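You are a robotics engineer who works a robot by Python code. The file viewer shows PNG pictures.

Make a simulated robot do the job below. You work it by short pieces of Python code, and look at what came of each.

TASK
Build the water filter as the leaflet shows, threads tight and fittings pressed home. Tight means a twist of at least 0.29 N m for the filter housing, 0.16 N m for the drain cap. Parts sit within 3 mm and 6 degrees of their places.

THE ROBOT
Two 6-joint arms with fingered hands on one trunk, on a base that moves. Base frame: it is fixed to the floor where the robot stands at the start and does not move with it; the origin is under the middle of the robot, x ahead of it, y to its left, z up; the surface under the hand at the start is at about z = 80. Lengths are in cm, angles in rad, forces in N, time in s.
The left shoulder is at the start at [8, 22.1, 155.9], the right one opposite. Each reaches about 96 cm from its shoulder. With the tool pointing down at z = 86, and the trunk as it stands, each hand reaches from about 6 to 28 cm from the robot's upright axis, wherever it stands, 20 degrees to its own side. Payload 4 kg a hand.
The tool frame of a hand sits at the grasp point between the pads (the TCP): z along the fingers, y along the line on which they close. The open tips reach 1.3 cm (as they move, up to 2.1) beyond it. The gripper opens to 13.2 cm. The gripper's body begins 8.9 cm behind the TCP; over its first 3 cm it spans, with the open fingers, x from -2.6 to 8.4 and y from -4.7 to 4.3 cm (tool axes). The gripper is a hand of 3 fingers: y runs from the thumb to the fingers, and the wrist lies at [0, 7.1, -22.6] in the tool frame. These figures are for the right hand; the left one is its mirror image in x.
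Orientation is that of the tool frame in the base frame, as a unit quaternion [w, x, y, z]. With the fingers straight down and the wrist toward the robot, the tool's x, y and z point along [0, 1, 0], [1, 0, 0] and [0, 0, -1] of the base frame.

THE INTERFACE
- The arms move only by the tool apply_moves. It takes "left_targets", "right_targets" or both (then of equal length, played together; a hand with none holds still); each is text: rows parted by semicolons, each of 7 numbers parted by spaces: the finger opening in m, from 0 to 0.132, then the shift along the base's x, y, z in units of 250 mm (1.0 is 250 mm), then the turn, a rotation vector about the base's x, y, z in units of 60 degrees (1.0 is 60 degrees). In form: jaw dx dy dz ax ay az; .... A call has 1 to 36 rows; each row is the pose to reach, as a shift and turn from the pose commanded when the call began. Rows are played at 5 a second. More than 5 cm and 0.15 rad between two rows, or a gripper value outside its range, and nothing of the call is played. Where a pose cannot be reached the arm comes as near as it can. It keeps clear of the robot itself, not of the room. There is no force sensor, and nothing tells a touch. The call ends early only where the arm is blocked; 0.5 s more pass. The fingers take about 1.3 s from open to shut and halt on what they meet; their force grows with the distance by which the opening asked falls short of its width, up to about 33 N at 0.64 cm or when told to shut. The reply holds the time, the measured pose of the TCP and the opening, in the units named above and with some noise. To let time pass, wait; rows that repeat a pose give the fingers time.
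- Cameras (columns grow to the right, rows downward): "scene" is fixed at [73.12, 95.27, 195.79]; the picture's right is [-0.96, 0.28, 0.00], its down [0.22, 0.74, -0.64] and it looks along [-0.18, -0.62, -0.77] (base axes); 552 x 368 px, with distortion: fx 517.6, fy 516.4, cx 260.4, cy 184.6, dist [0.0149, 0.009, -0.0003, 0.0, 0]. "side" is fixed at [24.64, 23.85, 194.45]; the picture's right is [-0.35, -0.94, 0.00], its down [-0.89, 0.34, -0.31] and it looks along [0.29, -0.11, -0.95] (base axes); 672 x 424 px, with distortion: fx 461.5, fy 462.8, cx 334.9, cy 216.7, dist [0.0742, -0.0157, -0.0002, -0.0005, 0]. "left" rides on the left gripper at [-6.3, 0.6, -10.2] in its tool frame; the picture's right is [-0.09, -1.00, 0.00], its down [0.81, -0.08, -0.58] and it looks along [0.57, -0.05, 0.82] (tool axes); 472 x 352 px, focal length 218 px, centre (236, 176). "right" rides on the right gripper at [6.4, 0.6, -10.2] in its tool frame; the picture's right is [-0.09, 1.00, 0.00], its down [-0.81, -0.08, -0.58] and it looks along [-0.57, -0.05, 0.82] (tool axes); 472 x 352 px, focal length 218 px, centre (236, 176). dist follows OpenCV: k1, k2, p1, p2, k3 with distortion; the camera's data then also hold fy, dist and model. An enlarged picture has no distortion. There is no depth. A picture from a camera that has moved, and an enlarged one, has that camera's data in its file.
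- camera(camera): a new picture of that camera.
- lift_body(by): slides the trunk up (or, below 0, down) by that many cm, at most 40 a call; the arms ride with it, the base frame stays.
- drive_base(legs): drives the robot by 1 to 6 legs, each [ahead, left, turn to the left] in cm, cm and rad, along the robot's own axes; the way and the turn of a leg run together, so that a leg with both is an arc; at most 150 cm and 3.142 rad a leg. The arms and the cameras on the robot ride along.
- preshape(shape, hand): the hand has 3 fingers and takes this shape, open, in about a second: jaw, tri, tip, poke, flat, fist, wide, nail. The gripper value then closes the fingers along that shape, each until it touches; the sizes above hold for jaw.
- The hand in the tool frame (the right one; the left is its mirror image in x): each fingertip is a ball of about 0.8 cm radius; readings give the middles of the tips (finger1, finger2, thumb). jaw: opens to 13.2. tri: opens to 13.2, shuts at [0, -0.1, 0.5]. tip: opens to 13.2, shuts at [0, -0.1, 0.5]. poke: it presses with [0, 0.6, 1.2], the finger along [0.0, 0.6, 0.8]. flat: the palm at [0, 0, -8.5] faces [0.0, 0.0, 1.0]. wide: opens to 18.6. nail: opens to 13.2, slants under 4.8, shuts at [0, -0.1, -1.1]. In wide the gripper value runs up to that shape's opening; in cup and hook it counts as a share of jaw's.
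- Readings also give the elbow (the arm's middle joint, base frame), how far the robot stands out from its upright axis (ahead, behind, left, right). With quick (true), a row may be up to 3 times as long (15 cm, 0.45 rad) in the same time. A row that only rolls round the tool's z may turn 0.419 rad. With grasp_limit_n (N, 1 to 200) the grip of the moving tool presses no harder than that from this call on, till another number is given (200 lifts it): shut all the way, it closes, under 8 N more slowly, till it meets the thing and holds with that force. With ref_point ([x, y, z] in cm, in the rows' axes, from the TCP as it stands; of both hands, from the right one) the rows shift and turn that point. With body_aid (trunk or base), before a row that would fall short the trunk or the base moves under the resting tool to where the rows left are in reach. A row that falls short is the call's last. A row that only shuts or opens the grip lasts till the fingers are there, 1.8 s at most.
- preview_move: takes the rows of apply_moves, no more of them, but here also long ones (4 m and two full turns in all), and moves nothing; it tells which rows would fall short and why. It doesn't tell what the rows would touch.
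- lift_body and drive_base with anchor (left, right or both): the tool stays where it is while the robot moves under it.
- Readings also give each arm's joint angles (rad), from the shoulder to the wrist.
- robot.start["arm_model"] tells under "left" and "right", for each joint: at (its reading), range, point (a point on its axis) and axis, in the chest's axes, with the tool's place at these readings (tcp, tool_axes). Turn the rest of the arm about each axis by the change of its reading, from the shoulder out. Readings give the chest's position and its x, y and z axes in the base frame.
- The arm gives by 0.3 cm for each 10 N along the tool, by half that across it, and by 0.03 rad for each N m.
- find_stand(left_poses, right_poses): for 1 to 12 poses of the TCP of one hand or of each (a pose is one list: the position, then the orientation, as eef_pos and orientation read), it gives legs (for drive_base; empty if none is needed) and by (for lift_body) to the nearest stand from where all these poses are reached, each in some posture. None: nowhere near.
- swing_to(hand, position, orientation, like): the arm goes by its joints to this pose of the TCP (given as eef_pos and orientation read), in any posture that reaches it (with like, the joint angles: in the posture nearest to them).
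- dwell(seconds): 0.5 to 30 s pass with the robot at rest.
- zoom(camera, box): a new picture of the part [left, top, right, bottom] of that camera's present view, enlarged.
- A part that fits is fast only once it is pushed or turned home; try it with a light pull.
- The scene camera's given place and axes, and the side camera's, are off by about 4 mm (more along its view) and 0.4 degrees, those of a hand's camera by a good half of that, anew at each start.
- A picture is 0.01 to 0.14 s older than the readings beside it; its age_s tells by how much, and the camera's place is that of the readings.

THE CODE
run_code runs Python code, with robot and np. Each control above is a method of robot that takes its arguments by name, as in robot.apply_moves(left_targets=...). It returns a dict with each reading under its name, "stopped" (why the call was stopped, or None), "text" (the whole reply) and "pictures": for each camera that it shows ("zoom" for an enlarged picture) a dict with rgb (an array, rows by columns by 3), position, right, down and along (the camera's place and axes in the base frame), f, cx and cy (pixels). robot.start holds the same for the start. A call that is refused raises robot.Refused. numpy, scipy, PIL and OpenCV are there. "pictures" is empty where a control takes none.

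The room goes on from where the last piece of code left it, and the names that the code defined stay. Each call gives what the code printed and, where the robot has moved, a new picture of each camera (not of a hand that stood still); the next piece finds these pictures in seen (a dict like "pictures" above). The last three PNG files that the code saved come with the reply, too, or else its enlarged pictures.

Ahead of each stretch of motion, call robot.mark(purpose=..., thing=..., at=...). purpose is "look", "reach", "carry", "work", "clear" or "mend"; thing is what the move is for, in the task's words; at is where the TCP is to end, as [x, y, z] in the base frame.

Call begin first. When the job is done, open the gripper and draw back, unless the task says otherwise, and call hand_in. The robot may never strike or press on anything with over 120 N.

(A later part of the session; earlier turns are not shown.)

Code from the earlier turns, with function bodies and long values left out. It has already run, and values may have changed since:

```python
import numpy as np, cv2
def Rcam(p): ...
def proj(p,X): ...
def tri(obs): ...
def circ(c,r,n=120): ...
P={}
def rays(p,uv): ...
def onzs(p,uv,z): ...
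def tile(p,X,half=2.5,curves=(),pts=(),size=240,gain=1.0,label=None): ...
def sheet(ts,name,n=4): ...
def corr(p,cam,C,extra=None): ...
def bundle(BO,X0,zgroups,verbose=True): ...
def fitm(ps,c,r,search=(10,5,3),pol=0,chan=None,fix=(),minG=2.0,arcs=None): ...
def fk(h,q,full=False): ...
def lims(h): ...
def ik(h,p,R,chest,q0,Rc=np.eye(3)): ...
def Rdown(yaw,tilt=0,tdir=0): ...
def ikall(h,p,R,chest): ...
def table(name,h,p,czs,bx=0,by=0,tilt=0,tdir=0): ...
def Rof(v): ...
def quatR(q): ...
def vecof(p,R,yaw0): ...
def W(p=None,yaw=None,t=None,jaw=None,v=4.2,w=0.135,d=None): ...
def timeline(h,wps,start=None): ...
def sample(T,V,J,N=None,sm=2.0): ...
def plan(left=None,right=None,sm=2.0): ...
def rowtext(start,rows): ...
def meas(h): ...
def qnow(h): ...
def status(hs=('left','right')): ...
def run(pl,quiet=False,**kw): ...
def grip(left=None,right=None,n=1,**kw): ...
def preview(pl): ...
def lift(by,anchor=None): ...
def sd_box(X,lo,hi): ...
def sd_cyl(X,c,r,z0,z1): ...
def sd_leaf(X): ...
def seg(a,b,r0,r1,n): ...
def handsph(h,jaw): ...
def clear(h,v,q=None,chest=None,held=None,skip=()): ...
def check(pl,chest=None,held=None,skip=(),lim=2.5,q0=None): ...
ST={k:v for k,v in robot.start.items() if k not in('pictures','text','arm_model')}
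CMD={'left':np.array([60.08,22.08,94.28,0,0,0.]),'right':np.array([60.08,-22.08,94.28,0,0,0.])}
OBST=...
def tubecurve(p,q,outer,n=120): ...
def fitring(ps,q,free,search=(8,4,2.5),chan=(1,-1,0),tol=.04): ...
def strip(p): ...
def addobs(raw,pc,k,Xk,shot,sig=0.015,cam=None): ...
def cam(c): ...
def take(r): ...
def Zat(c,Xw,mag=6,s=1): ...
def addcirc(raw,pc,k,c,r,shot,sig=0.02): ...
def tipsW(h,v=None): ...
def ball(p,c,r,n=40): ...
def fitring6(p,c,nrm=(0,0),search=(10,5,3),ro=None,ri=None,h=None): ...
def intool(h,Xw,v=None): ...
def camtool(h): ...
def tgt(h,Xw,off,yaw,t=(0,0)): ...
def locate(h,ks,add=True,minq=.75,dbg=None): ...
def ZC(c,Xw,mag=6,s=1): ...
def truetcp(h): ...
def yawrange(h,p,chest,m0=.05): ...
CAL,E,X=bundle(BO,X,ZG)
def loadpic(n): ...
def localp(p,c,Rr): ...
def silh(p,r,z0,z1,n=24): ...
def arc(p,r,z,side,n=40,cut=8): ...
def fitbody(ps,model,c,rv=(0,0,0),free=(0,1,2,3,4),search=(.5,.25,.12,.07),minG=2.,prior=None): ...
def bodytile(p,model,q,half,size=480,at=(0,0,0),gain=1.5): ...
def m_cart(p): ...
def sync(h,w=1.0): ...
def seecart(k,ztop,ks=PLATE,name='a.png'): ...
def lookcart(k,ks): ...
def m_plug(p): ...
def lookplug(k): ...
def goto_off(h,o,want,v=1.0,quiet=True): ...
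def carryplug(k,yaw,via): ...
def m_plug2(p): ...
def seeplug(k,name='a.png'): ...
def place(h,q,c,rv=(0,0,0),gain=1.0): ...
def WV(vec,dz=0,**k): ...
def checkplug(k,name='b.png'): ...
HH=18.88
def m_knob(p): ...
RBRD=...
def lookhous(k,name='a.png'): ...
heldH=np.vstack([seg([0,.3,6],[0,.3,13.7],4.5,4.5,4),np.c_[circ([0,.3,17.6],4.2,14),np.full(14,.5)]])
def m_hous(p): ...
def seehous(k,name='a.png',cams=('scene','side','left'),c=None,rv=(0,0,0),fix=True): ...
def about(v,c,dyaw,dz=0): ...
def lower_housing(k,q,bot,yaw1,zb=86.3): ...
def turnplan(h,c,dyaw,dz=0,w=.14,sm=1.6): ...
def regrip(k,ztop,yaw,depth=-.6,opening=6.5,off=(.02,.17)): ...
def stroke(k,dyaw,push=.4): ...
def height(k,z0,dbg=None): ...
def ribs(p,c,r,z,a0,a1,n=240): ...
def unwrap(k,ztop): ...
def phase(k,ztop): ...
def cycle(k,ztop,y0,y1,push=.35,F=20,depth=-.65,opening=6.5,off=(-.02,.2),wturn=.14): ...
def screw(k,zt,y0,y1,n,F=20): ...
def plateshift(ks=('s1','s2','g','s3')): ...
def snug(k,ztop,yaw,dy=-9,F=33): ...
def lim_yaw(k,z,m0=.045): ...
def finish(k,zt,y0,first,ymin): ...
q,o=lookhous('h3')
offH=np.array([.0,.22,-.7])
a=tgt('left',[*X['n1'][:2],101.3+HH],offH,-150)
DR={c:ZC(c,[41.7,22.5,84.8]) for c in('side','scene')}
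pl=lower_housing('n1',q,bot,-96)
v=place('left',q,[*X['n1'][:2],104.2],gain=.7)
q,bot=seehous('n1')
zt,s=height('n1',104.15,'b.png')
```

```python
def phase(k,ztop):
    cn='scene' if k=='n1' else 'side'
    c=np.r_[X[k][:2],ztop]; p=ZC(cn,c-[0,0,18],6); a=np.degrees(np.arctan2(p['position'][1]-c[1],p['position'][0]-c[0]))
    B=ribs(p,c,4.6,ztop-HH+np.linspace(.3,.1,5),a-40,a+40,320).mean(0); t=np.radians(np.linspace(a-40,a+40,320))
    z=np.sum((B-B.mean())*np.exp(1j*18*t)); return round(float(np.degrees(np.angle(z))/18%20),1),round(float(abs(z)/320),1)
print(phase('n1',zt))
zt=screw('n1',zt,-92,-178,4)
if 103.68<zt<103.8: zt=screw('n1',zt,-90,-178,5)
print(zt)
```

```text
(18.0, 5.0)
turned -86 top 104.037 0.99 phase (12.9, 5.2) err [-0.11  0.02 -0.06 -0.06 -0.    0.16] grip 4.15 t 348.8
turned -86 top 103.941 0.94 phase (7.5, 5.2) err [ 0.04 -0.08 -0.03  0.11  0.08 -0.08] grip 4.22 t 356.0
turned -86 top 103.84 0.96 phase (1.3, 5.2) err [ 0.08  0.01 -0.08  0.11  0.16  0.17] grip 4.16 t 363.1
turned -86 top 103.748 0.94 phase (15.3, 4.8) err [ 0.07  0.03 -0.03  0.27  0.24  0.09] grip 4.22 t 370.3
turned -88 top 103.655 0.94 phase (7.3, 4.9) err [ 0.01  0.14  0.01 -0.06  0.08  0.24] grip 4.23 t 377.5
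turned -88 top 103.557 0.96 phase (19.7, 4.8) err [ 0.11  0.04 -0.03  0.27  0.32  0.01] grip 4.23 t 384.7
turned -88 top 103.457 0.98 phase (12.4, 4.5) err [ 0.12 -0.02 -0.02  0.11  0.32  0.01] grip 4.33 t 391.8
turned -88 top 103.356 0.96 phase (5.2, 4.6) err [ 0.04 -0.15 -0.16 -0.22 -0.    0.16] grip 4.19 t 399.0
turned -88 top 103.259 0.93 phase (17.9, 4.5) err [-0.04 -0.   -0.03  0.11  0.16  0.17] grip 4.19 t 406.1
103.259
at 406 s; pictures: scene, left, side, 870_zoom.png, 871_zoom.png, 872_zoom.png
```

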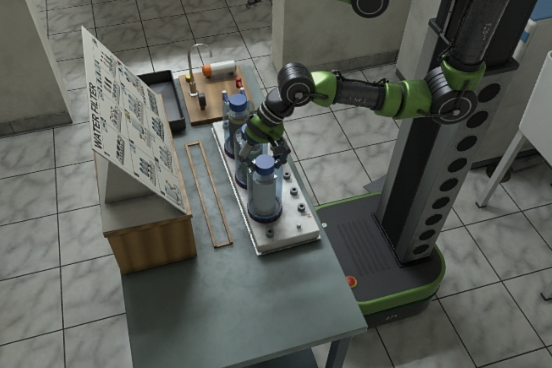

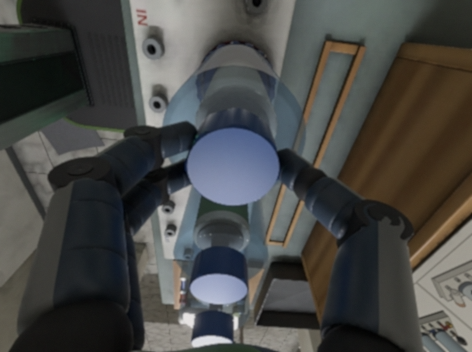

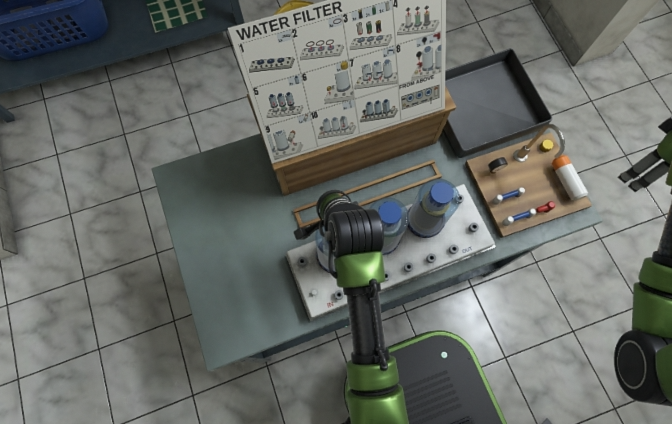

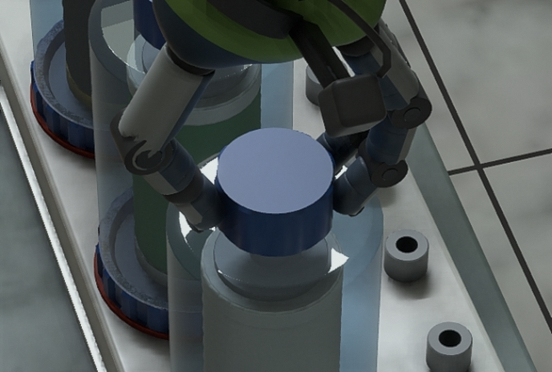

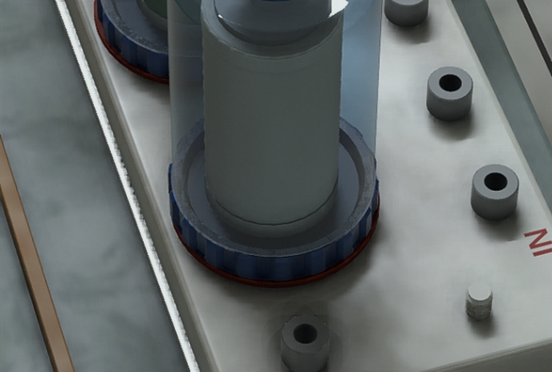

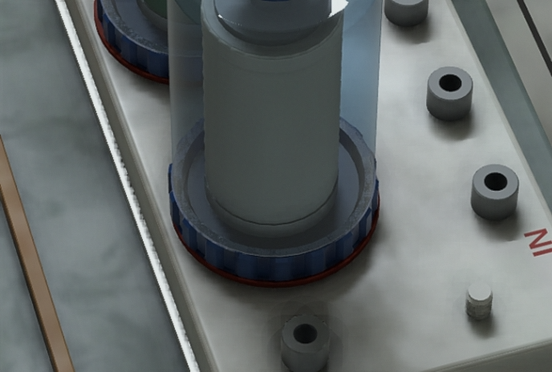

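```python
zt=finish('n1',zt,-106,56,-179)
```

```text
turned -56 top 103.214 0.94 phase (4.6, 4.4) err [ 0.07 -0.04 -0.13  1.22 -0.12  0.23] grip 4.32 t 412.4
at 412 s; pictures: scene, left, side, 875_zoom.png, 876_zoom.png
```

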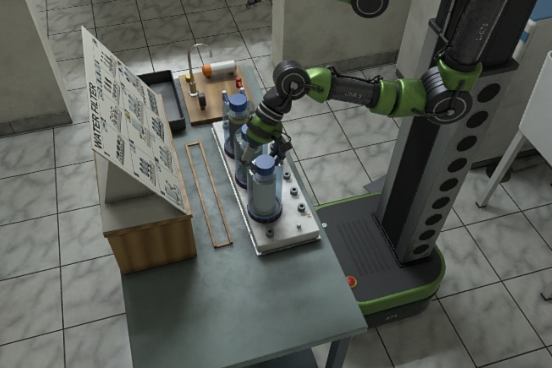

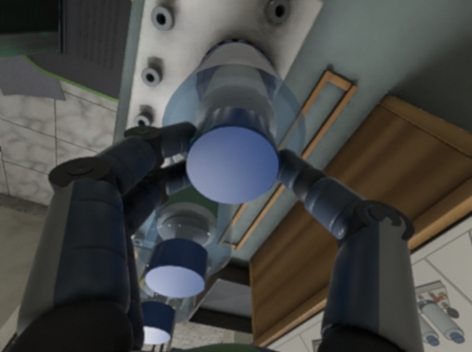

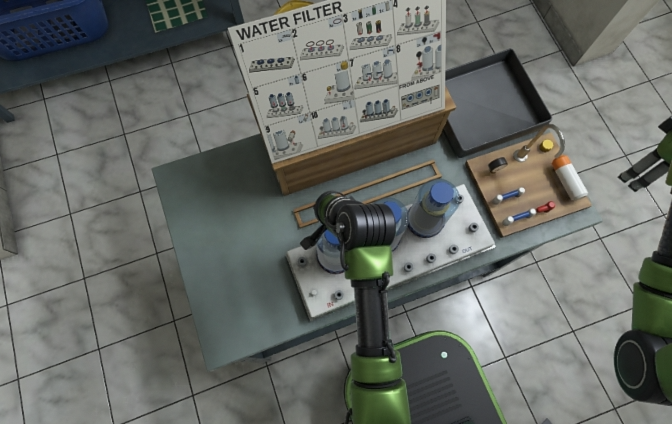

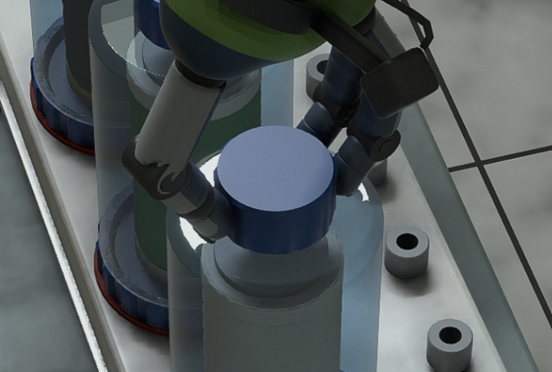

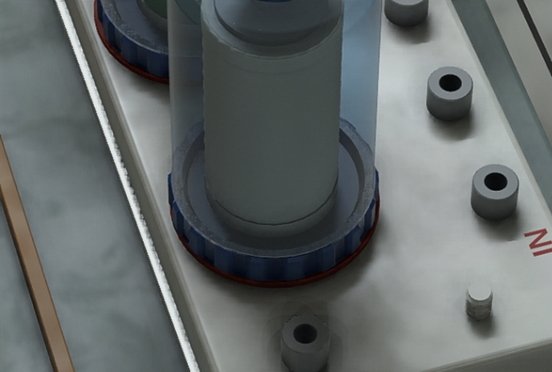

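```python
ts=[]
G2=dict(cap=[57.8,-47.6,84],j1=[47.6,-32,84.5],j2=[41.7,-32.2,84.5],valve=[41.7,-39,84.5],gauge=[55.7,-31.3,86],tap=[57.5,-39,85],post=[47,-47.3,86])
locate('right',['s6','s5','s4','rf','rb'],add=False)
NB={}
for k,Xw in G2.items():
    NB[k]=[ZC('side',Xw),ZC('scene',Xw),ZC('right',Xw,6)]
for grp,name in((('cap','j1','j2','valve'),'a.png'),(('gauge','tap','post'),'b.png')):
    ts=[]
    for k in grp:
        hf=7.5 if k=='post' else 3 if k=='cap' else 5
        ts+=[tile(p,G2[k],hf,size=330,gain=1.4,label=k,pts=[G2[k]]) for p in NB[k]+[RBRD[k if k!='j2' else 'valve']]]
    sheet(ts,name,4)
ps=[DR['side'],DR['scene']]
print('stub',fitm(ps,[41.6,22.55,85.1],.52,search=(4,3,2),minG=.6))
sheet([tile(p,[41.6,22.55,84.6],1.8,size=400,gain=1.4,curves=[circ([41.6,22.55,85.1],.52,30)]) for p in DR.values()],'c.png')
```

```text
right fix on ['s6', 's5', 's4'] shift [-0.07  0.05 -0.  ] turn [ 0.05  0.07 -0.06] res 0.007
stub (array([41.72, 22.38, 85.19,  0.5 ]), 0.61)
at 412 s; pictures: a.png, b.png, c.png
```

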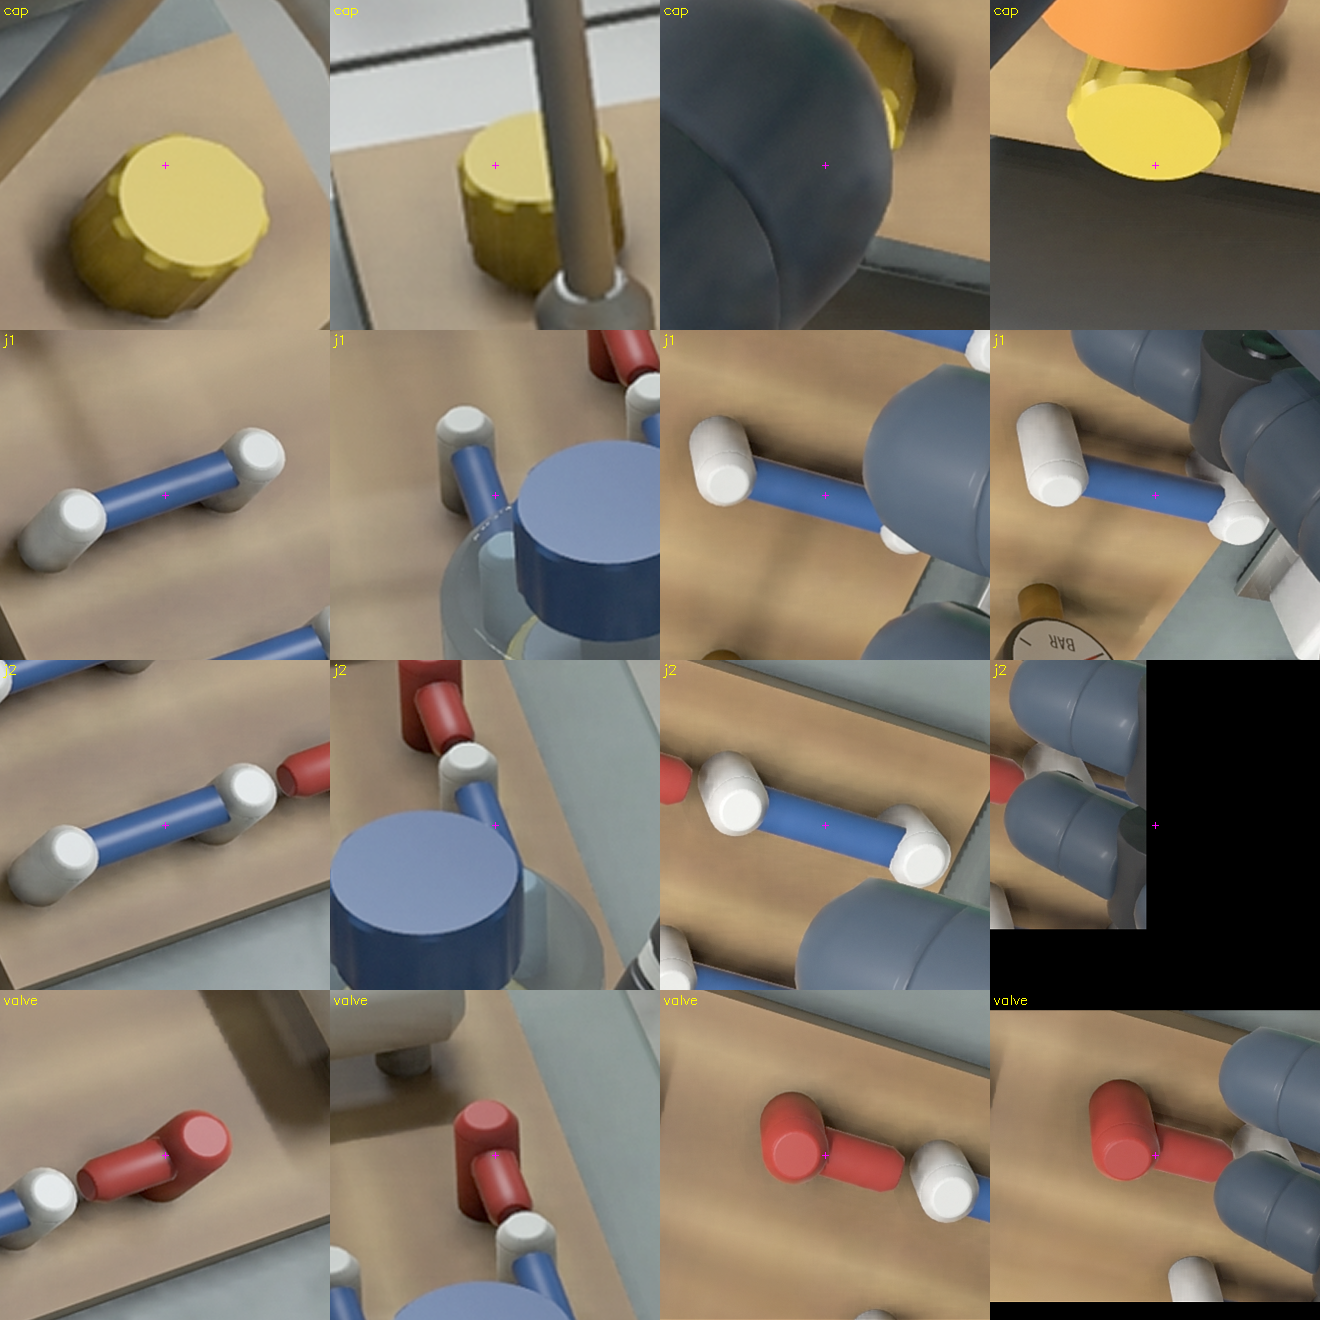

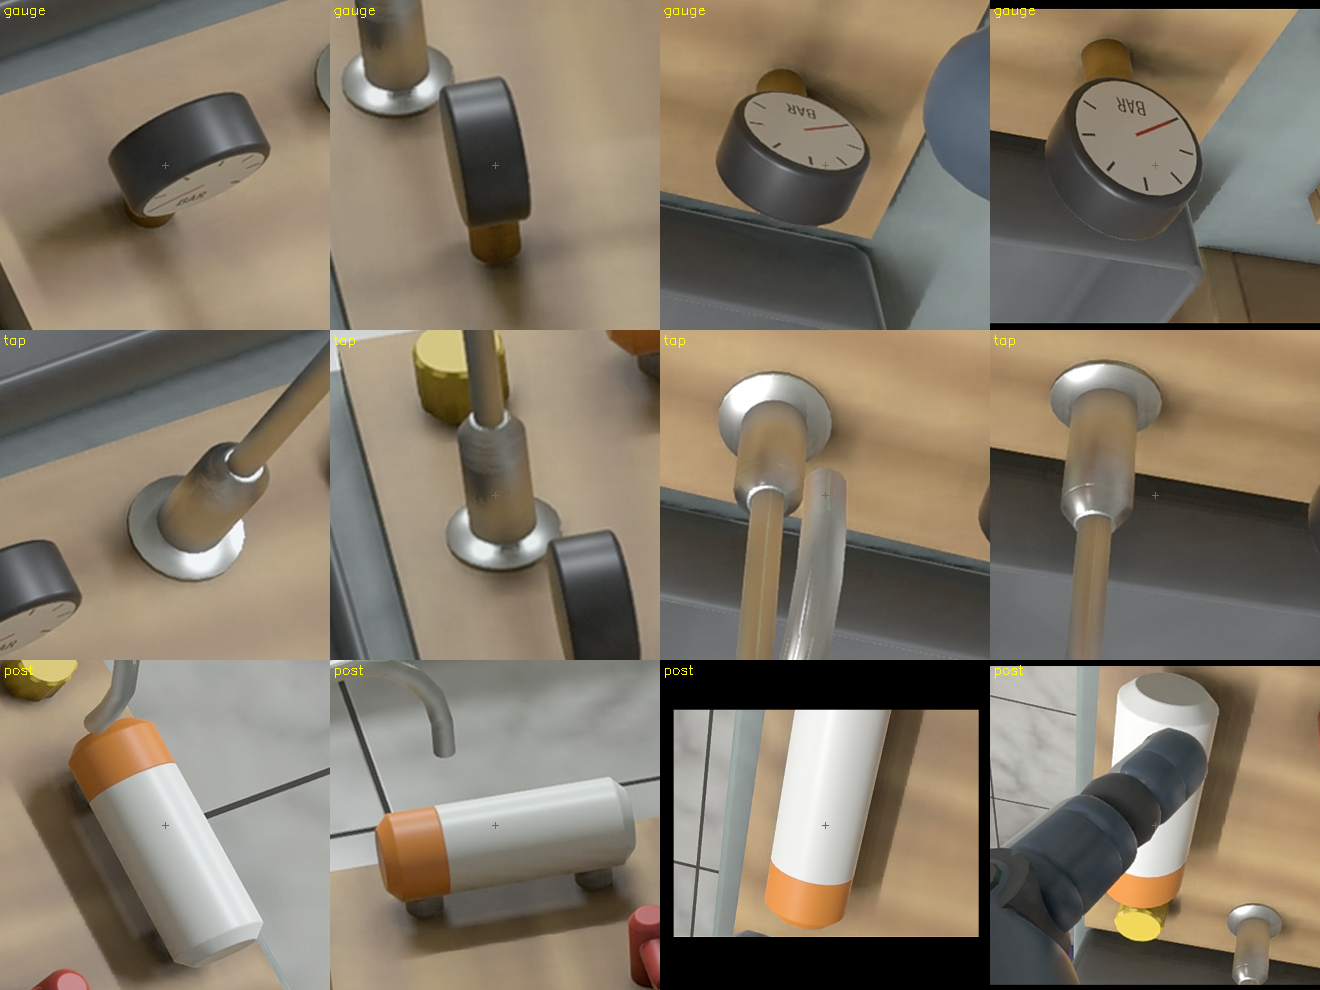

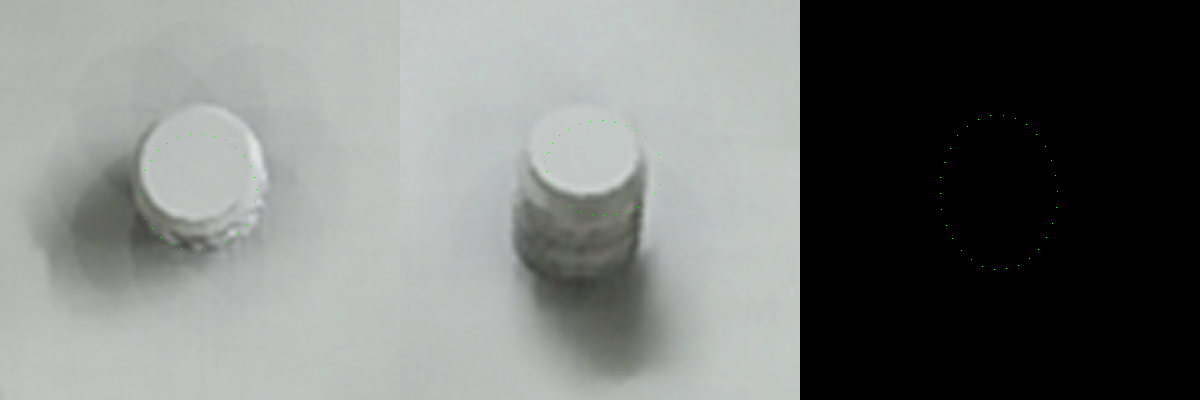

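```python
def tpx(p,Xw,half,size,u,v):
    c=proj(p,Xw)[0]; dep=(np.array(Xw)-p['position'])@Rcam(p)[:,2]; s=size/(2*half*p['f']/dep)
    return (p,c[0]+(u-size/2)/s,c[1]+(v-size/2)/s)
def T(k,row,*pts):
    hf=7.5 if k=='post' else 3 if k=='cap' else 5; ps=NB[k]+[RBRD[k if k!='j2' else 'valve']]
    return tri([tpx(ps[int(u//330)],G2[k],hf,330,u%330,v-330*row) for u,v in pts])
K={}
for name,k,row,pts,r in [('cap','cap',0,[(191,199),(1147,131)],1.35),('j1r','j1',1,[(258,452),(464,419),(728,483)],.6),('j1l','j1',1,[(80,513),(1243,526)],.6),
  ('j2r','j2',2,[(250,789),(468,756),(738,812)],.6),('j2l','j2',2,[(72,851),(922,862)],.6),('valve','valve',3,[(204,1137),(487,1116),(796,1155)],.65),
  ('tapneck','tap',1,[(246,462),(489,419),(765,495)],.55),('tapbase','tap',1,[(186,528),(503,533),(775,417)],1.7)]:
    Xw,res=T(k,row,*pts); ps=NB[k] if name not in('j1l','cap','j2l') else [NB[k][0],RBRD[k]] if name!='j2l' else [NB[k][0],NB[k][2]]
    q,s=fitm(ps,Xw,r,search=(4,3,2),minG=.8); K[name]=q; print(name,Xw,res,'fit',q,s)
print('valve stub end',T('valve',3,(88,1186),(514,1217),(896,1172)))
print('gauge foot',T('gauge',0,(495,250),(1106,58),(780,88)),'dial',T('gauge',0,(204,183),(806,129),(1136,134)))
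print('spout end',tri([tpx(NB['post'][0],G2['post'],7.5,330,93,725-660),tpx(NB['post'][1],G2['post'],7.5,330,445-330,750-660)]))
print('post ends: orange',T('post',2,(108,742),(385,857),(806,912)),'white',T('post',2,(222,950),(630,821),(1168,692)))
X['dr']=np.array([41.72,22.38,85.19])
```

```text
cap [ 57.08 -47.83  83.84] [0.01 0.01] fit [ 57.02 -47.8   83.92   1.31] 0.83
j1r [ 47.77 -35.08  84.98] [0.04 0.03 0.01] fit [ 47.79 -35.13  85.     0.62] 0.81
j1l [ 47.85 -29.1   84.89] [0.05 0.05] fit [ 47.92 -29.14  84.98   0.57] 0.5
j2r [ 41.81 -34.98  84.95] [0.07 0.03 0.08] fit [ 41.8  -35.    85.01   0.62] 0.84
j2l [ 41.9  -29.01  84.86] [0.01 0.01] fit [ 41.9  -29.04  85.06   0.62] 0.8
valve [ 41.69 -39.94  85.27] [0.01 0.02 0.03] fit [ 41.7  -39.97  85.32   0.68] 0.76
tapneck [ 57.15 -40.94  86.33] [0.09 0.01 0.1 ] fit [ 57.14 -40.88  86.52   0.54] 0.39
tapbase [ 57.15 -40.82  81.93] [0.04 0.04 0.08] fit [ 57.18 -40.78  82.12   1.78] 0.68
valve stub end (array([ 41.74, -36.64,  83.98]), array([0.03, 0.01, 0.02]))
gauge foot (array([ 55.89, -32.19,  81.92]), array([0.05, 0.1 , 0.09])) dial (array([ 54.78, -32.23,  85.74]), array([0.05, 0.04, 0.03]))
spout end (array([ 50.12, -40.48,  95.53]), array([0.03, 0.03]))
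post ends: orange (array([ 51.99, -47.56,  85.06]), array([0.2 , 0.13, 0.07])) white (array([ 40.84, -47.52,  84.79]), array([0.11, 0.19, 0.14]))
at 412 s; pictures: none, as the robot has not moved
```

```python
def handsph(h,jaw):
    y=jaw/2+.8; ky=min(2.9+.42*jaw,4.4+.2*jaw); S=[]
    for x,s in((1.2,1),(-1.2,1),(0,-1)):
        S+=[seg([x,s*y,.55],[x,s*ky,-2.9],.85,1.15,5),seg([x,s*ky,-2.9],[x*1.2,s*2.8,-9.5],1.15,1.25,5)]
    m=1 if h=='right' else -1
    S+=[np.array([[0,-1.3,-12.3,3.4],[0,1.2,-12.3,3.4],[m*6.7,.6,-10.8,2.0],[m*4.5,.6,-12,1.5]]),seg([0,1.5,-15.5],[0,7.1,-22.6],3.9,5.5,4)]
    return np.vstack(S)
def sd_caps(Xs,a,b,r):
    a=np.array(a,float);b=np.array(b,float);t=np.clip((Xs-a)@(b-a)/((b-a)@(b-a)),0,1); return np.linalg.norm(Xs-a-t[:,None]*(b-a),axis=1)-r
def sdo(o,Xs): return sd_box(Xs,*o[1:]) if o[0]=='box' else sd_cyl(Xs,*o[1:]) if o[0]=='cyl' else np.min([sd_caps(Xs,a,b,o[2]) for a,b in zip(o[1][:-1],o[1][1:])],0) if o[0]=='line' else sd_leaf(Xs)
def clear(h,v,q=None,chest=None,held=None,skip=()):
    S=handsph(h,v[6])
    if held is not None: S=np.vstack([S,held])
    Xs=S[:,:3]@Rof(v).T+v[:3]; r=S[:,3]
    if q is not None:
        _,_,pts=fk(h,q,True); A=seg(pts[2][0]+chest,pts[4][0]+chest,7,4.5,8); Xs=np.vstack([Xs,A[:,:3]]); r=np.r_[r,A[:,3]]
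    out={}
    for k,o in OBST.items():
        if k not in skip: d=sdo(o,Xs)-r; out[k]=(d.min(),int(d.argmin()))
    return out,np.c_[Xs,r]
for k in list(OBST):
    if k[0] in'tn' and k[1] in'123' or k in('hook','pipe','tap'): del OBST[k]
OBST['H1']=('cyl',X['n1'],4.5,84,100.8); OBST['H1c']=('cyl',X['n1'],4.75,84,86); OBST['H1k']=('cyl',X['n1'],2.45,100,103.25)
def tapline(b,ang=177.4):
    u=np.array([np.cos(np.radians(ang)),np.sin(np.radians(ang)),0]); b=np.array(b,float); t=np.linspace(0,np.pi,7)
    return [b+[0,0,4]]+[b+u*3.5*(1-np.cos(a))+[0,0,15.3+3.5*np.sin(a)] for a in t]+[b+u*7+[0,0,13.5]]
OBST['tap']=('cyl',[57.17,-40.8],1.1,82,86.5); OBST['tapf']=('cyl',[57.17,-40.8],1.8,82,82.5); OBST['hook']=('line',tapline([57.17,-40.8,82]),.55)
OBST['post']=('line',[[42.5,-47.5,84.95],[50.3,-47.55,84.95]],2.2); OBST['gauge']=('box',[54.8,-34.5,82],[56.9,-30,88])
OBST['j1']=('box',[46.9,-36,82],[48.8,-28.2,85]); OBST['j2']=('box',[40.9,-35.9,82],[42.8,-28.1,85]); OBST['valve']=('box',[40.7,-41,82],[42.7,-36.6,85.3]); OBST['cap']=('cyl',[57.03,-47.8],1.5,82,83.95)
OBST['dr']=('cyl',X['dr'],.6,84,85.2)
r0=corr(P['r0'],'right',CAL); print('bin rim',tri([(r0,592,335),(corr(P['s_b'],'side',CAL),305,252)]),tri([(r0,597,619),(corr(P['bs'],'side',CAL),622,58)]))
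def tv(tilt,tdir): return np.array([-np.sin(np.radians(tdir)),np.cos(np.radians(tdir))])*tilt
def evalpose(h,p,yaw,t,jaw,chest,skip=(),flip=False):
    v=np.r_[p,yaw,t,jaw]; so=[(q,m) for q,m in ikall(h,p,Rof(v),chest) if (q[4]<0)!=flip]
    if not so: return None
    q,m=so[0]; c,_=clear(h,v,q,np.array(chest),skip=skip+('table','board','plate')); k=min(c,key=lambda k:c[k][0])
    return min(m,q[2]-.25),c[k][0],k,q
def fmt(r): return '   --    ' if r is None else '%5.2f/%4.1f'%(r[0],min(r[1],9.9))
print('cap pick, base 0')
for cz in(150,146):
  for yaw in(115,125,135,145):
    print(cz,yaw,[ (fmt(r:=evalpose('right',[57.03,-47.8,83.65],yaw,tv(tl,td),4.2,[.4,0,cz],('cap',))),r and r[2]) for tl,td in((0,0),(8,-90),(14,-90),(14,yaw+90),(14,yaw+135))])
print('stub',list(range(-10,200,15)))
for by in(0,8,14):
  for cz in(158,154,150,146):
    print(by,cz,*[fmt(evalpose('right',[41.72,22.38,86],yaw,(0,0),4.4,[.3,by,cz],('dr',))) for yaw in range(-10,200,15)])
```

```text
bin rim (array([ 62.37, -25.56,  86.74]), array([0.12, 0.12])) (array([ 62.75, -51.09,  84.95]), array([0.11, 0.11]))
cap pick, base 0
150 115 [(' 0.75/-1.5', 'hook'), (' 0.71/ 0.8', 'tap'), (' 0.64/ 1.2', 'tap'), (' 0.79/ 0.1', 'hook'), (' 0.65/ 1.2', 'tap')]
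150 125 [(' 0.63/-1.3', 'hook'), (' 0.50/ 0.9', 'post'), (' 0.41/ 0.8', 'post'), (' 0.48/ 0.4', 'post'), (' 0.41/ 0.7', 'post')]
150 135 [(' 0.37/-0.9', 'hook'), (' 0.24/ 0.2', 'post'), (' 0.16/ 0.1', 'post'), (' 0.16/-0.4', 'post'), (' 0.16/ 0.1', 'post')]
150 145 [(' 0.08/-0.3', 'post'), ('-0.04/-0.4', 'post'), ('-0.11/-0.4', 'post'), ('-0.12/-1.0', 'post'), ('-0.09/-0.3', 'post')]
146 115 [(' 0.76/-1.5', 'hook'), (' 0.67/ 0.8', 'tap'), (' 0.60/ 1.2', 'tap'), (' 0.72/ 0.1', 'hook'), (' 0.62/ 1.2', 'tap')]
146 125 [(' 0.55/-1.3', 'hook'), (' 0.45/ 0.9', 'post'), (' 0.39/ 0.8', 'post'), (' 0.45/ 0.4', 'post'), (' 0.39/ 0.7', 'post')]
146 135 [(' 0.31/-0.9', 'hook'), (' 0.22/ 0.2', 'post'), (' 0.16/ 0.1', 'post'), (' 0.17/-0.4', 'post'), (' 0.16/ 0.1', 'post')]
146 145 [(' 0.06/-0.3', 'post'), ('-0.03/-0.4', 'post'), ('-0.08/-0.4', 'post'), ('-0.11/-1.0', 'post'), ('-0.07/-0.3', 'post')]
stub [-10, 5, 20, 35, 50, 65, 80, 95, 110, 125, 140, 155, 170, 185]
0 158    --        --        --        --        --        --        --        --        --        --        --        --        --      0.24/ 0.6
0 154    --        --        --        --        --        --        --        --        --        --        --      0.27/ 1.0  0.46/ 1.8  0.58/ 0.6
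0 150    --        --        --        --        --        --        --        --        --      0.17/ 0.3  0.41/ 0.4  0.57/ 1.0  0.69/ 1.8  0.78/ 0.6
0 146  0.26/ 0.5  0.21/ 1.1    --        --        --        --        --      0.11/ 1.5  0.24/ 0.8  0.31/ 0.3  0.42/ 0.4  0.55/ 1.0  0.69/ 1.8  0.83/ 0.6
8 158    --        --        --        --        --        --        --        --        --      0.19/ 0.3  0.41/ 0.4  0.55/ 1.0  0.66/ 1.8  0.74/ 0.6
8 154  0.34/ 0.5  0.20/ 1.1    --        --        --        --      0.03/ 0.9  0.27/ 1.5  0.36/ 0.8  0.45/ 0.3  0.57/ 0.4  0.71/ 1.0  0.86/ 1.8  0.93/ 0.6
8 150  0.18/ 0.5  0.11/ 1.1  0.06/ 1.8  0.04/ 1.5  0.03/ 0.9  0.04/ 0.6  0.07/ 0.9  0.13/ 1.5  0.22/ 0.8  0.33/ 0.3  0.46/ 0.4  0.61/ 1.0  0.77/ 1.8  0.86/ 0.6
8 146  0.06/ 0.5 -0.03/ 1.1 -0.09/ 1.8 -0.13/ 1.5 -0.14/ 0.9 -0.12/ 0.6 -0.07/ 0.9  0.00/ 1.5  0.10/ 0.8  0.23/ 0.3  0.36/ 0.4  0.51/ 1.0  0.67/ 1.8  0.79/ 0.6
14 158  0.36/ 0.5  0.24/ 1.1  0.08/ 1.8    --        --      0.10/ 0.6  0.25/ 0.9  0.37/ 1.5  0.44/ 0.8  0.54/ 0.3  0.67/ 0.4  0.81/ 1.0  0.88/ 1.8  0.92/ 0.6
14 154  0.20/ 0.5  0.13/ 1.1  0.09/ 1.8  0.07/ 1.5  0.07/ 0.9  0.09/ 0.6  0.13/ 0.9  0.20/ 1.5  0.30/ 0.8  0.42/ 0.3  0.56/ 0.4  0.72/ 1.0  0.88/ 1.8  0.83/ 0.6
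14 150  0.07/ 0.5 -0.01/ 1.1 -0.07/ 1.8 -0.10/ 1.5 -0.10/ 0.9 -0.07/ 0.6 -0.01/ 0.9  0.08/ 1.5  0.19/ 0.8  0.32/ 0.3  0.46/ 0.4  0.62/ 1.0  0.78/ 1.8  0.75/ 0.6
14 146 -0.04/ 0.5 -0.13/ 1.1 -0.20/ 1.8 -0.23/ 1.5 -0.23/ 0.9 -0.19/ 0.6 -0.13/ 0.9 -0.03/ 1.5  0.08/ 0.8  0.22/ 0.3  0.37/ 0.4  0.53/ 1.0  0.69/ 1.8  0.69/ 0.6
at 412 s; pictures: none, as the robot has not moved
```

```python
OBST['bin']=('box',[62.3,-52,80],[88,-25,86.5])
mid=lambda a,b:(X[a]+X[b])/2
def both(name,pick,plc,yaw,t,jaw,skip,bys=(8,14),czs=(154.5,150,146,142),up=5):
    s='%-7s yaw%4d t%s '%(name,yaw,np.round(t).astype(int))
    for by in bys:
        s+=' | by%d'%by
        for cz in czs:
            rs=[evalpose('right',np.array(p)+[0,0,dz],yaw,t,jaw,[.3,by,cz],skip) for p,dz in((pick,0),(pick,up),(plc,0),(plc,up))]
            s+=' '+('  --- ' if any(r is None for r in rs) else '%5.2f '%min(r[0] for r in rs))
    cl=[]
    for p in(pick,plc):
        c,_=clear('right',np.r_[p,yaw,t,jaw],skip=skip+('table','board','plate')); k=min(c,key=lambda k:c[k][0]); cl.append((k,round(float(c[k][0]),1)))
    print(s,cl)
for tl in(8,15,22):
    both('j2>45',[41.85,-32,84.6],mid('s4','s5')+[0,0,2.6],0,tv(tl,180),2.6,('j2','cap'))
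    both('j1>23',[47.85,-32.1,84.6],mid('s2','s3')+[0,0,2.6],0,tv(tl,180),2.6,('j2','j1','cap'))
    both('valve',[41.7,-39.9,84.8],X['s1']+[0,0,2.8],0,tv(tl,180),3.2,('j2','j1','cap','valve'))
for t in(tv(10,90),tv(15,120),tv(18,135),tv(25,120)):
    both('gauge',[55.85,-32.2,86.3],X['g']+[0,0,4.3],0,t,3.4,('j2','j1','cap','valve','gauge'))
for yaw,t in((90,tv(20,-90)),(90,tv(28,-90)),(-90,tv(0,-90)),(-90,tv(10,-90))):
    both('post',[46.4,-47.5,85.3],mid('rf','rb')+[0,0,3.3],yaw,t,5.6,('j2','j1','cap','valve','gauge','post'))
```

```text
j2>45   yaw   0 t[ 0 -8]  | by8 -0.19  -0.32  -0.43  -0.55  | by14 -0.22  -0.35  -0.46  -0.58  [('j1', 1.5), ('H3', 1.9)]
j1>23   yaw   0 t[ 0 -8]  | by8 -0.10  -0.22  -0.33  -0.43  | by14 -0.15  -0.28  -0.39  -0.50  [('gauge', 2.3), ('H2', 1.9)]
valve   yaw   0 t[ 0 -8]  | by8 -0.01  -0.13  -0.23  -0.33  | by14 -0.08  -0.20  -0.30  -0.40  [('post', 3.3), ('H1', 0.3)]
j2>45   yaw   0 t[  0 -15]  | by8 -0.09  -0.22  -0.33  -0.45  | by14 -0.10  -0.23  -0.35  -0.47  [('j1', 1.8), ('s4', 2.1)]
j1>23   yaw   0 t[  0 -15]  | by8 -0.01  -0.14  -0.25  -0.36  | by14 -0.06  -0.18  -0.30  -0.41  [('gauge', 2.7), ('s2', 2.1)]
valve   yaw   0 t[  0 -15]  | by8  0.06  -0.06  -0.17  -0.27  | by14  0.00  -0.12  -0.23  -0.34  [('post', 3.3), ('H1', 0.7)]
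j2>45   yaw   0 t[  0 -22]  | by8  0.04  -0.09  -0.21  -0.33  | by14  0.03  -0.11  -0.23  -0.35  [('j1', 2.0), ('s4', 1.9)]
j1>23   yaw   0 t[  0 -22]  | by8  0.08  -0.04  -0.16  -0.27  | by14  0.06  -0.07  -0.19  -0.31  [('gauge', 3.3), ('s2', 1.9)]
valve   yaw   0 t[  0 -22]  | by8  0.14   0.02  -0.09  -0.20  | by14  0.10  -0.03  -0.14  -0.25  [('post', 3.4), ('s1', 0.9)]
gauge   yaw   0 t[-10   0]  | by8   ---    ---    ---  -0.34  | by14   ---  -0.15  -0.28  -0.38  [('bin', 2.0), ('H1', 2.5)]
gauge   yaw   0 t[-13  -7]  | by8   ---    ---  -0.17  -0.28  | by14  0.02  -0.14  -0.25  -0.36  [('bin', 2.4), ('H1', 2.6)]
gauge   yaw   0 t[-13 -13]  | by8   ---  -0.01  -0.12  -0.23  | by14  0.03  -0.11  -0.23  -0.33  [('bin', 2.6), ('H1', 2.6)]
gauge   yaw   0 t[-22 -12]  | by8   ---    ---  -0.10  -0.22  | by14   ---  -0.11  -0.24  -0.35  [('bin', 2.5), ('H1', 2.6)]
post    yaw  90 t[20  0]  | by8  0.38   0.26   0.15   0.05  | by14   ---   0.31   0.21   0.10  [('hook', 4.8), ('H3', 0.5)]
post    yaw  90 t[28  0]  | by8  0.32   0.26   0.15   0.04  | by14   ---   0.19   0.19   0.08  [('hook', 5.2), ('H3', 1.2)]
post    yaw -90 t[0 0]  | by8   ---   0.03  -0.08  -0.18  | by14   ---    ---  -0.08  -0.16  [('hook', 2.9), ('H3', -0.4)]
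post    yaw -90 t[10  0]  | by8   ---    ---  -0.11  -0.22  | by14   ---    ---    ---    ---  [('hook', 4.8), ('H3', 0.1)]
at 412 s; pictures: none, as the robot has not moved
```

```python
print('stub',list(range(-10,200,15)))
for by,cz in((14,156.5),(17,158.3),(17,156.5),(20,158.3)):
    print(by,cz,*[fmt(evalpose('right',[41.72,22.38,86],yaw,(0,0),4.0,[.3,by,cz],('dr',))) for yaw in range(-10,200,15)])
kw=dict(bys=(14,17),czs=(158.3,156.5,154))
for tl in(20,28):
    both('j2>45',[41.85,-32,84.6],mid('s4','s5')+[0,0,2.6],0,tv(tl,180),2.6,('j2','cap'),**kw)
    both('j1>23',[47.85,-32.1,84.6],mid('s2','s3')+[0,0,2.6],0,tv(tl,180),2.6,('j2','j1','cap'),**kw)
    both('valve',[41.7,-39.9,84.8],X['s1']+[0,0,2.8],0,tv(tl,180),3.2,('j2','j1','cap','valve'),**kw)
for t in(tv(14,135),tv(15,160),tv(22,160)):
    both('gauge',[55.85,-32.2,86.3],X['g']+[0,0,4.3],0,t,3.4,('j2','j1','cap','valve','gauge'),**kw)
kw=dict(bys=(14,17),czs=(156.5,154,151,148))
for yaw,t in((90,tv(20,-90)),(90,tv(25,-90))):
    both('post',[46.4,-47.5,85.3],mid('rf','rb')+[0,0,3.3],yaw,t,5.6,('j2','j1','cap','valve','gauge','post'),**kw)
# tap: the hand leans away from the pipe, square to the pinch
OB0=dict(OBST)
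res=[]
for yaw in range(0,200,15):
  for side in(90,-90):
    for tl in(32,42,55):
      t=tv(tl,yaw+side); best=None; cl=[]
      for p,b,at in(([57.17,-40.8,84.6],[57.17,-40.8,82],'pick'),(X['s6']+[0,0,2.6],X['s6'],'place')):
        OBST={k:v for k,v in OB0.items() if k not in('j1','j2','cap','valve','gauge','post','tap','tapf','hook','table')}
        OBST['hook']=('line',[np.array(b)+[0,0,7]]+tapline(b,180)[1:],.55); OBST['post2']=('line',[[43.2,-19.75,88.5],[51,-19.6,88.5]],2.2); OBST['ja']=('box',[38.7,-7.8,85],[40.6,0,88.6])
        c,_=clear('right',np.r_[p,yaw,t,3.4],skip=('s6',)); k=min(c,key=lambda k:c[k][0]); cl.append((k,round(float(c[k][0]),1)))
      if min(c[1] for c in cl)<.1: continue
      s=''
      for cz in(156,151,146,141):
        rs=[evalpose('right',p,yaw,t,3.4,[.3,15,cz]) for p in([57.17,-40.8,84.6],[57.17,-40.8,90],X['s6']+[0,0,2.6],X['s6']+[0,0,6])]
        s+=' '+('  --- ' if any(r is None for r in rs) else '%5.2f '%min(r[0] for r in rs))
      print('tap yaw',yaw,'side',side,'tilt',tl,s,cl)
OBST=OB0
```

```text
stub [-10, 5, 20, 35, 50, 65, 80, 95, 110, 125, 140, 155, 170, 185]
14 156.5  0.29/ 0.5  0.24/ 1.1  0.22/ 1.8  0.21/ 1.6  0.21/ 1.0  0.22/ 0.8  0.24/ 1.0  0.30/ 1.6  0.38/ 1.0  0.49/ 0.5  0.63/ 0.5  0.78/ 1.1  0.95/ 1.8  0.88/ 0.6
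17 158.3  0.31/ 0.5  0.26/ 1.1  0.24/ 1.8  0.23/ 1.6  0.23/ 1.0  0.24/ 0.8  0.28/ 1.0  0.34/ 1.6  0.43/ 1.0  0.55/ 0.5  0.69/ 0.5  0.84/ 1.1  0.95/ 1.8  0.86/ 0.6
17 156.5  0.23/ 0.5  0.17/ 1.1  0.14/ 1.8  0.12/ 1.6  0.13/ 1.0  0.15/ 0.8  0.20/ 1.0  0.27/ 1.6  0.37/ 1.0  0.49/ 0.5  0.64/ 0.5  0.80/ 1.1  0.97/ 1.8  0.82/ 0.6
20 158.3  0.25/ 0.5  0.20/ 1.1  0.17/ 1.8  0.16/ 1.6  0.16/ 1.0  0.19/ 0.8  0.24/ 1.0  0.32/ 1.6  0.42/ 1.0  0.55/ 0.5  0.70/ 0.5  0.86/ 1.1  1.02/ 1.8  0.79/ 0.6
j2>45   yaw   0 t[  0 -20]  | by14  0.10   0.04  -0.03  | by17  0.09   0.04  -0.03  [('j1', 1.9), ('s4', 1.9)]
j1>23   yaw   0 t[  0 -20]  | by14  0.13   0.08   0.01  | by17  0.12   0.07  -0.00  [('gauge', 3.1), ('s2', 1.9)]
valve   yaw   0 t[  0 -20]  | by14  0.18   0.13   0.06  | by17  0.16   0.11   0.04  [('post', 3.4), ('s1', 1.0)]
j2>45   yaw   0 t[  0 -28]  | by14  0.26   0.21   0.13  | by17  0.26   0.21   0.13  [('j1', 2.1), ('s4', 1.7)]
j1>23   yaw   0 t[  0 -28]  | by14  0.27   0.22   0.15  | by17  0.27   0.22   0.14  [('valve', 3.4), ('s2', 1.7)]
valve   yaw   0 t[  0 -28]  | by14  0.29   0.24   0.17  | by17  0.28   0.23   0.16  [('post', 3.4), ('s1', 0.6)]
gauge   yaw   0 t[-10 -10]  | by14   ---    ---   0.00  | by17   ---    ---  -0.05  [('bin', 2.5), ('H1', 2.6)]
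gauge   yaw   0 t[ -5 -14]  | by14   ---   0.11   0.03  | by17   ---    ---  -0.01  [('bin', 2.8), ('H1', 1.7)]
gauge   yaw   0 t[ -8 -21]  | by14  0.22   0.16   0.08  | by17  0.18   0.12   0.04  [('bin', 3.0), ('g', 2.3)]
post    yaw  90 t[20  0]  | by14   ---   0.11   0.34   0.26  | by17   ---    ---   0.13   0.29  [('hook', 4.8), ('H3', 0.5)]
post    yaw  90 t[25  0]  | by14   ---    ---   0.25   0.25  | by17   ---    ---    ---   0.22  [('hook', 5.0), ('H3', 0.9)]
tap yaw 30 side 90 tilt 32    ---  -0.12  -0.23  -0.33  [('board', 0.6), ('H3', 0.3)]
tap yaw 30 side 90 tilt 42    ---  -0.11  -0.21  -0.29  [('board', 0.5), ('H3', 0.5)]
tap yaw 90 side 90 tilt 55   0.03   0.55   0.50   0.35  [('board', 0.4), ('ja', 0.6)]
tap yaw 105 side 90 tilt 55    ---   0.04   0.01   0.31  [('board', 0.4), ('ja', 1.1)]
tap yaw 120 side 90 tilt 55    ---  -0.11  -0.11  -0.10  [('board', 0.4), ('post2', 0.8)]
tap yaw 135 side 90 tilt 32    ---   0.00  -0.13  -0.12  [('hook', 0.1), ('hook', 0.1)]
tap yaw 135 side 90 tilt 42    ---  -0.12  -0.01  -0.14  [('board', 0.5), ('post2', 0.2)]
tap yaw 150 side 90 tilt 32    ---    ---  -0.12  -0.07  [('board', 0.6), ('post2', 0.7)]
tap yaw 150 side 90 tilt 42    ---    ---  -0.04  -0.12  [('board', 0.5), ('post2', 0.3)]
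tap yaw 165 side 90 tilt 32    ---    ---    ---  -0.02  [('bin', 0.3), ('post2', 1.5)]
tap yaw 165 side 90 tilt 42    ---    ---    ---    ---  [('bin', 0.3), ('post2', 0.9)]
tap yaw 195 side -90 tilt 55  -0.08   0.02   0.05  -0.09  [('board', 0.4), ('H3', 0.2)]
at 412 s; pictures: none, as the robot has not moved
```

```python
out=[]
for yaw in range(100,136,4):
  for tl in(5,8,11,14,17):
    for td in range(170,290,15):
      t=tv(tl,td); R=Rof([0,0,0,yaw,*t]); z=(np.array([[1.2,1.9,.52],[-1.2,1.9,.52],[0,-2.2,.38]])@R.T)[:,2]
      zt=83.05-z.min(); v=np.r_[57.03,-47.8,zt,yaw,t,3.8]
      c,_=clear('right',v,skip=('cap','table','board'))
      out.append((min(c['hook'][0]*.7,c['tap'][0],c['post'][0],c['bin'][0],1.2)-2.2*np.ptp(z),yaw,tl,td,round(np.ptp(z),2),round(zt,2),{k:round(float(c[k][0]),1) for k in('hook','tap','post','bin')}))
out.sort(key=lambda o:-o[0])
for o_ in out[:8]: print(o_[1:],fmt(evalpose('right',[57.03,-47.8,o_[5]],o_[1],tv(o_[2],o_[3]),3.8,[.3,0,151.4],('cap',))))
# true shape of the hook
ts=[tile(ZC(c,[54,-40.7,96],4),[54,-40.7,96],9,[np.vstack([np.linspace(a,b,12) for a,b in zip(OBST['hook'][1][:-1],OBST['hook'][1][1:])])],size=450,gain=1.3) for c in('scene','side','right')]
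sheet(ts,'a.png')
```

```text
(116, 14, 230, np.float64(0.53), np.float64(83.64), {'hook': 1.7, 'tap': 1.2, 'post': 1.1, 'bin': 2.6})  0.69/ 1.1
(132, 5, 260, np.float64(0.16), np.float64(83.55), {'hook': 0.4, 'tap': 1.6, 'post': 0.4, 'bin': 1.2})  0.39/ 0.4
(120, 11, 245, np.float64(0.5), np.float64(83.66), {'hook': 1.5, 'tap': 1.3, 'post': 1.0, 'bin': 2.1})  0.61/ 1.0
(124, 8, 245, np.float64(0.3), np.float64(83.58), {'hook': 0.8, 'tap': 1.3, 'post': 0.8, 'bin': 1.8})  0.56/ 0.8
(132, 5, 275, np.float64(0.21), np.float64(83.58), {'hook': 0.5, 'tap': 1.6, 'post': 0.4, 'bin': 1.1})  0.39/ 0.4
(124, 8, 260, np.float64(0.39), np.float64(83.65), {'hook': 1.1, 'tap': 1.3, 'post': 0.9, 'bin': 1.7})  0.55/ 0.9
(124, 8, 275, np.float64(0.44), np.float64(83.69), {'hook': 1.2, 'tap': 1.3, 'post': 1.0, 'bin': 1.6})  0.55/ 1.0
(128, 8, 245, np.float64(0.3), np.float64(83.59), {'hook': 1.0, 'tap': 1.6, 'post': 0.5, 'bin': 1.5})  0.45/ 0.5
at 412 s; pictures: a.png
```

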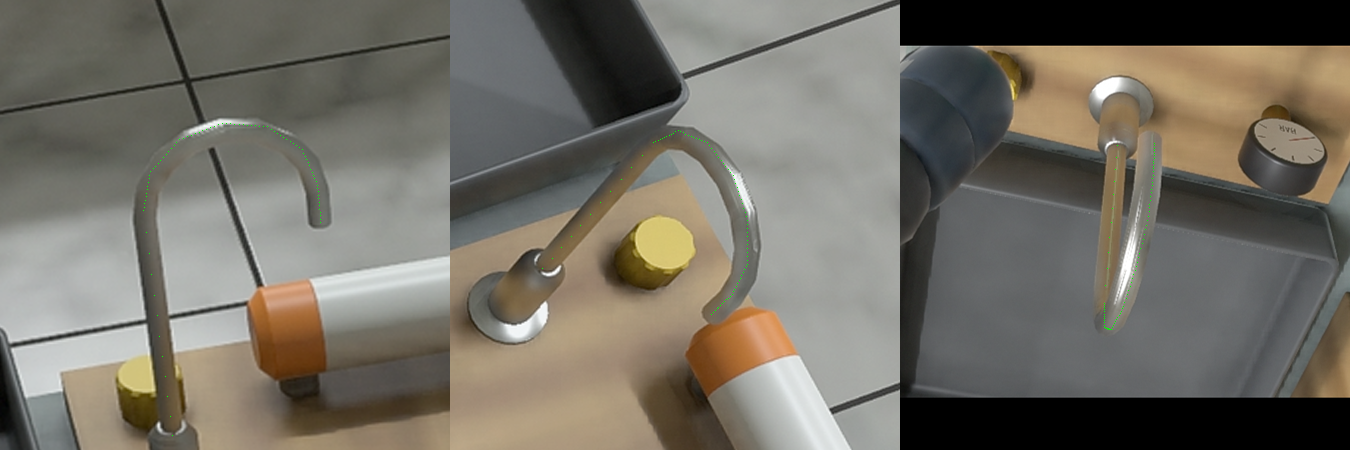

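```python
tC=tv(11,240); capT=np.array([57.03,-47.8,83.66]); hov=capT+[-.35,-.9,3.3]
pl=plan(left=[W(d=[0,0,5],v=1.8,jaw=7.2),W([40,26,111],-150,v=3.6),W([33,32,110],-143,v=3.2)],
        right=[W([46,-50,106],116,tC*.6,v=3.2,jaw=3.9),W(hov+[-1,-1.5,10.5],120,tC,v=2.6),W(hov+[0,0,7],v=1.6)])
check(pl,lim=3)
for dz in(7,5,3,1.5,0):
    c,_=clear('right',np.r_[hov+[0,0,dz],120,tC,3.9]); print(dz,{k:round(float(v[0]),1) for k,v in c.items() if v[0]<2.5})
for f in(.7,.4,.2,0):
    c,_=clear('right',np.r_[capT+(hov-capT)*[f**2,f**2,f],120,tC,3.9]); print(f,{k:round(float(v[0]),1) for k,v in c.items() if v[0]<2.5})
```

```text
left rows 14 ikerr 0.00 margin 0.16 (row 13 joint 2) maxdq 0.08 qend [ 0.28 -0.44  2.41 -0.24 -1.31 -2.8 ] {'H1': (0.5, 0, 0), 'H1k': (1.1, 1, 0)}
right rows 14 ikerr 0.00 margin 0.37 (row 0 joint 2) maxdq 0.11 qend [ 0.51  0.33  1.13 -0.23 -0.88 -2.45] {'hook': (2.7, 13, 14)}
arm-arm 29.3
7 {}
5 {}
3 {}
1.5 {'post': 2.0}
0 {'post': 1.3, 'cap': 2.0}
0.7 {'board': 2.3, 'post': 1.3, 'tap': 2.2, 'hook': 2.2, 'cap': 1.1}
0.4 {'board': 1.3, 'bin': 2.3, 'post': 1.2, 'tap': 1.7, 'hook': 1.9, 'cap': 0.5}
0.2 {'board': 0.6, 'bin': 2.1, 'post': 1.1, 'tap': 1.4, 'tapf': 2.0, 'hook': 1.8, 'cap': 0.4}
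0 {'table': 2.0, 'board': -0.0, 'bin': 2.1, 'post': 1.0, 'tap': 1.3, 'tapf': 1.6, 'hook': 1.4, 'cap': 0.3}
at 412 s; pictures: none, as the robot has not moved
```

```python
robot.mark(purpose='clear',thing='third filter housing',at=[38,36,108])
grip(left=7.2,quiet=True)
pl=plan(left=[W(d=[0,0,5],v=1.8,jaw=7.2),W([42,27,109],-150,v=3.6),W([38,36,108],-139,v=3.2)],
        right=[W([46,-50,106],116,tC*.6,v=3.2,jaw=3.9),W(hov+[-1,-1.5,10.5],120,tC,v=2.6),W(hov+[0,0,7],v=1.6)])
robot.mark(purpose='reach',thing='drain cap',at=list(capT))
run(pl); lift(-7)
def m_cap(p): return [circ([0,0,0],1.31,60)]
def lookcap(c,cams=('right','side','scene'),name='a.png',free=(0,1)):
    ps=[ZC(cc,c,6 if cc!='right' else 3.5) for cc in cams]; q,s=fitbody(ps[:1],m_cap,c,free=free,search=(.35,.2,.1,.06)); o=intool('right',q[:3],np.r_[truetcp('right'),CMD['right'][3:]])
    print('cap',q[:3]-c,s,'in tool',o,'tcp-cmd',truetcp('right')-CMD['right'][:3]); sheet([bodytile(p,m_cap,q,4,size=420) for p in ps],name); return q,o
X['cap']=np.array([57.03,-47.8,83.92]); q,o=lookcap(X['cap']); print(phase('n1',103.2),height('n1',103.2))
```

```text
left cmd [  38.   36.  108. -139.    0.    0.] err [ 0.01 -0.12 -0.22 -0.18 -0.3  -0.11] grip 7.24 q [ 0.37 -0.29  2.24 -0.22 -1.28 -2.81]
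right cmd [ 56.68 -48.7   93.96 120.     9.53  -5.5 ] err [-0.07 -0.04 -0.03 -0.2  -0.15  0.16] grip 3.91 q [ 0.52  0.32  1.15 -0.23 -0.89 -2.46]
t 417.0 chest [0.31, -0.04, 158.33]
left cmd [  38.   36.  101. -139.    0.    0.] err [ 0.1  -0.15 -0.02 -0.18 -0.15 -0.06] grip 7.24 q [ 0.36 -0.29  2.23 -0.23 -1.28 -2.8 ]
right cmd [ 56.68 -48.7   86.96 120.     9.53  -5.5 ] err [-0.05 -0.    0.01 -0.2  -0.15  0.16] grip 3.91 q [ 0.51  0.32  1.15 -0.23 -0.89 -2.45]
t 418.3 chest [0.39, -0.05, 151.52]
cap [-0.14 -0.05  0.  ] 0.93 in tool [-0.17  0.17  3.16] tcp-cmd [-0.16  0.1   0.02]
(4.9, 4.4) (np.float64(103.215), 0.92)
at 418 s; pictures: scene, right, left, side, a.png
```

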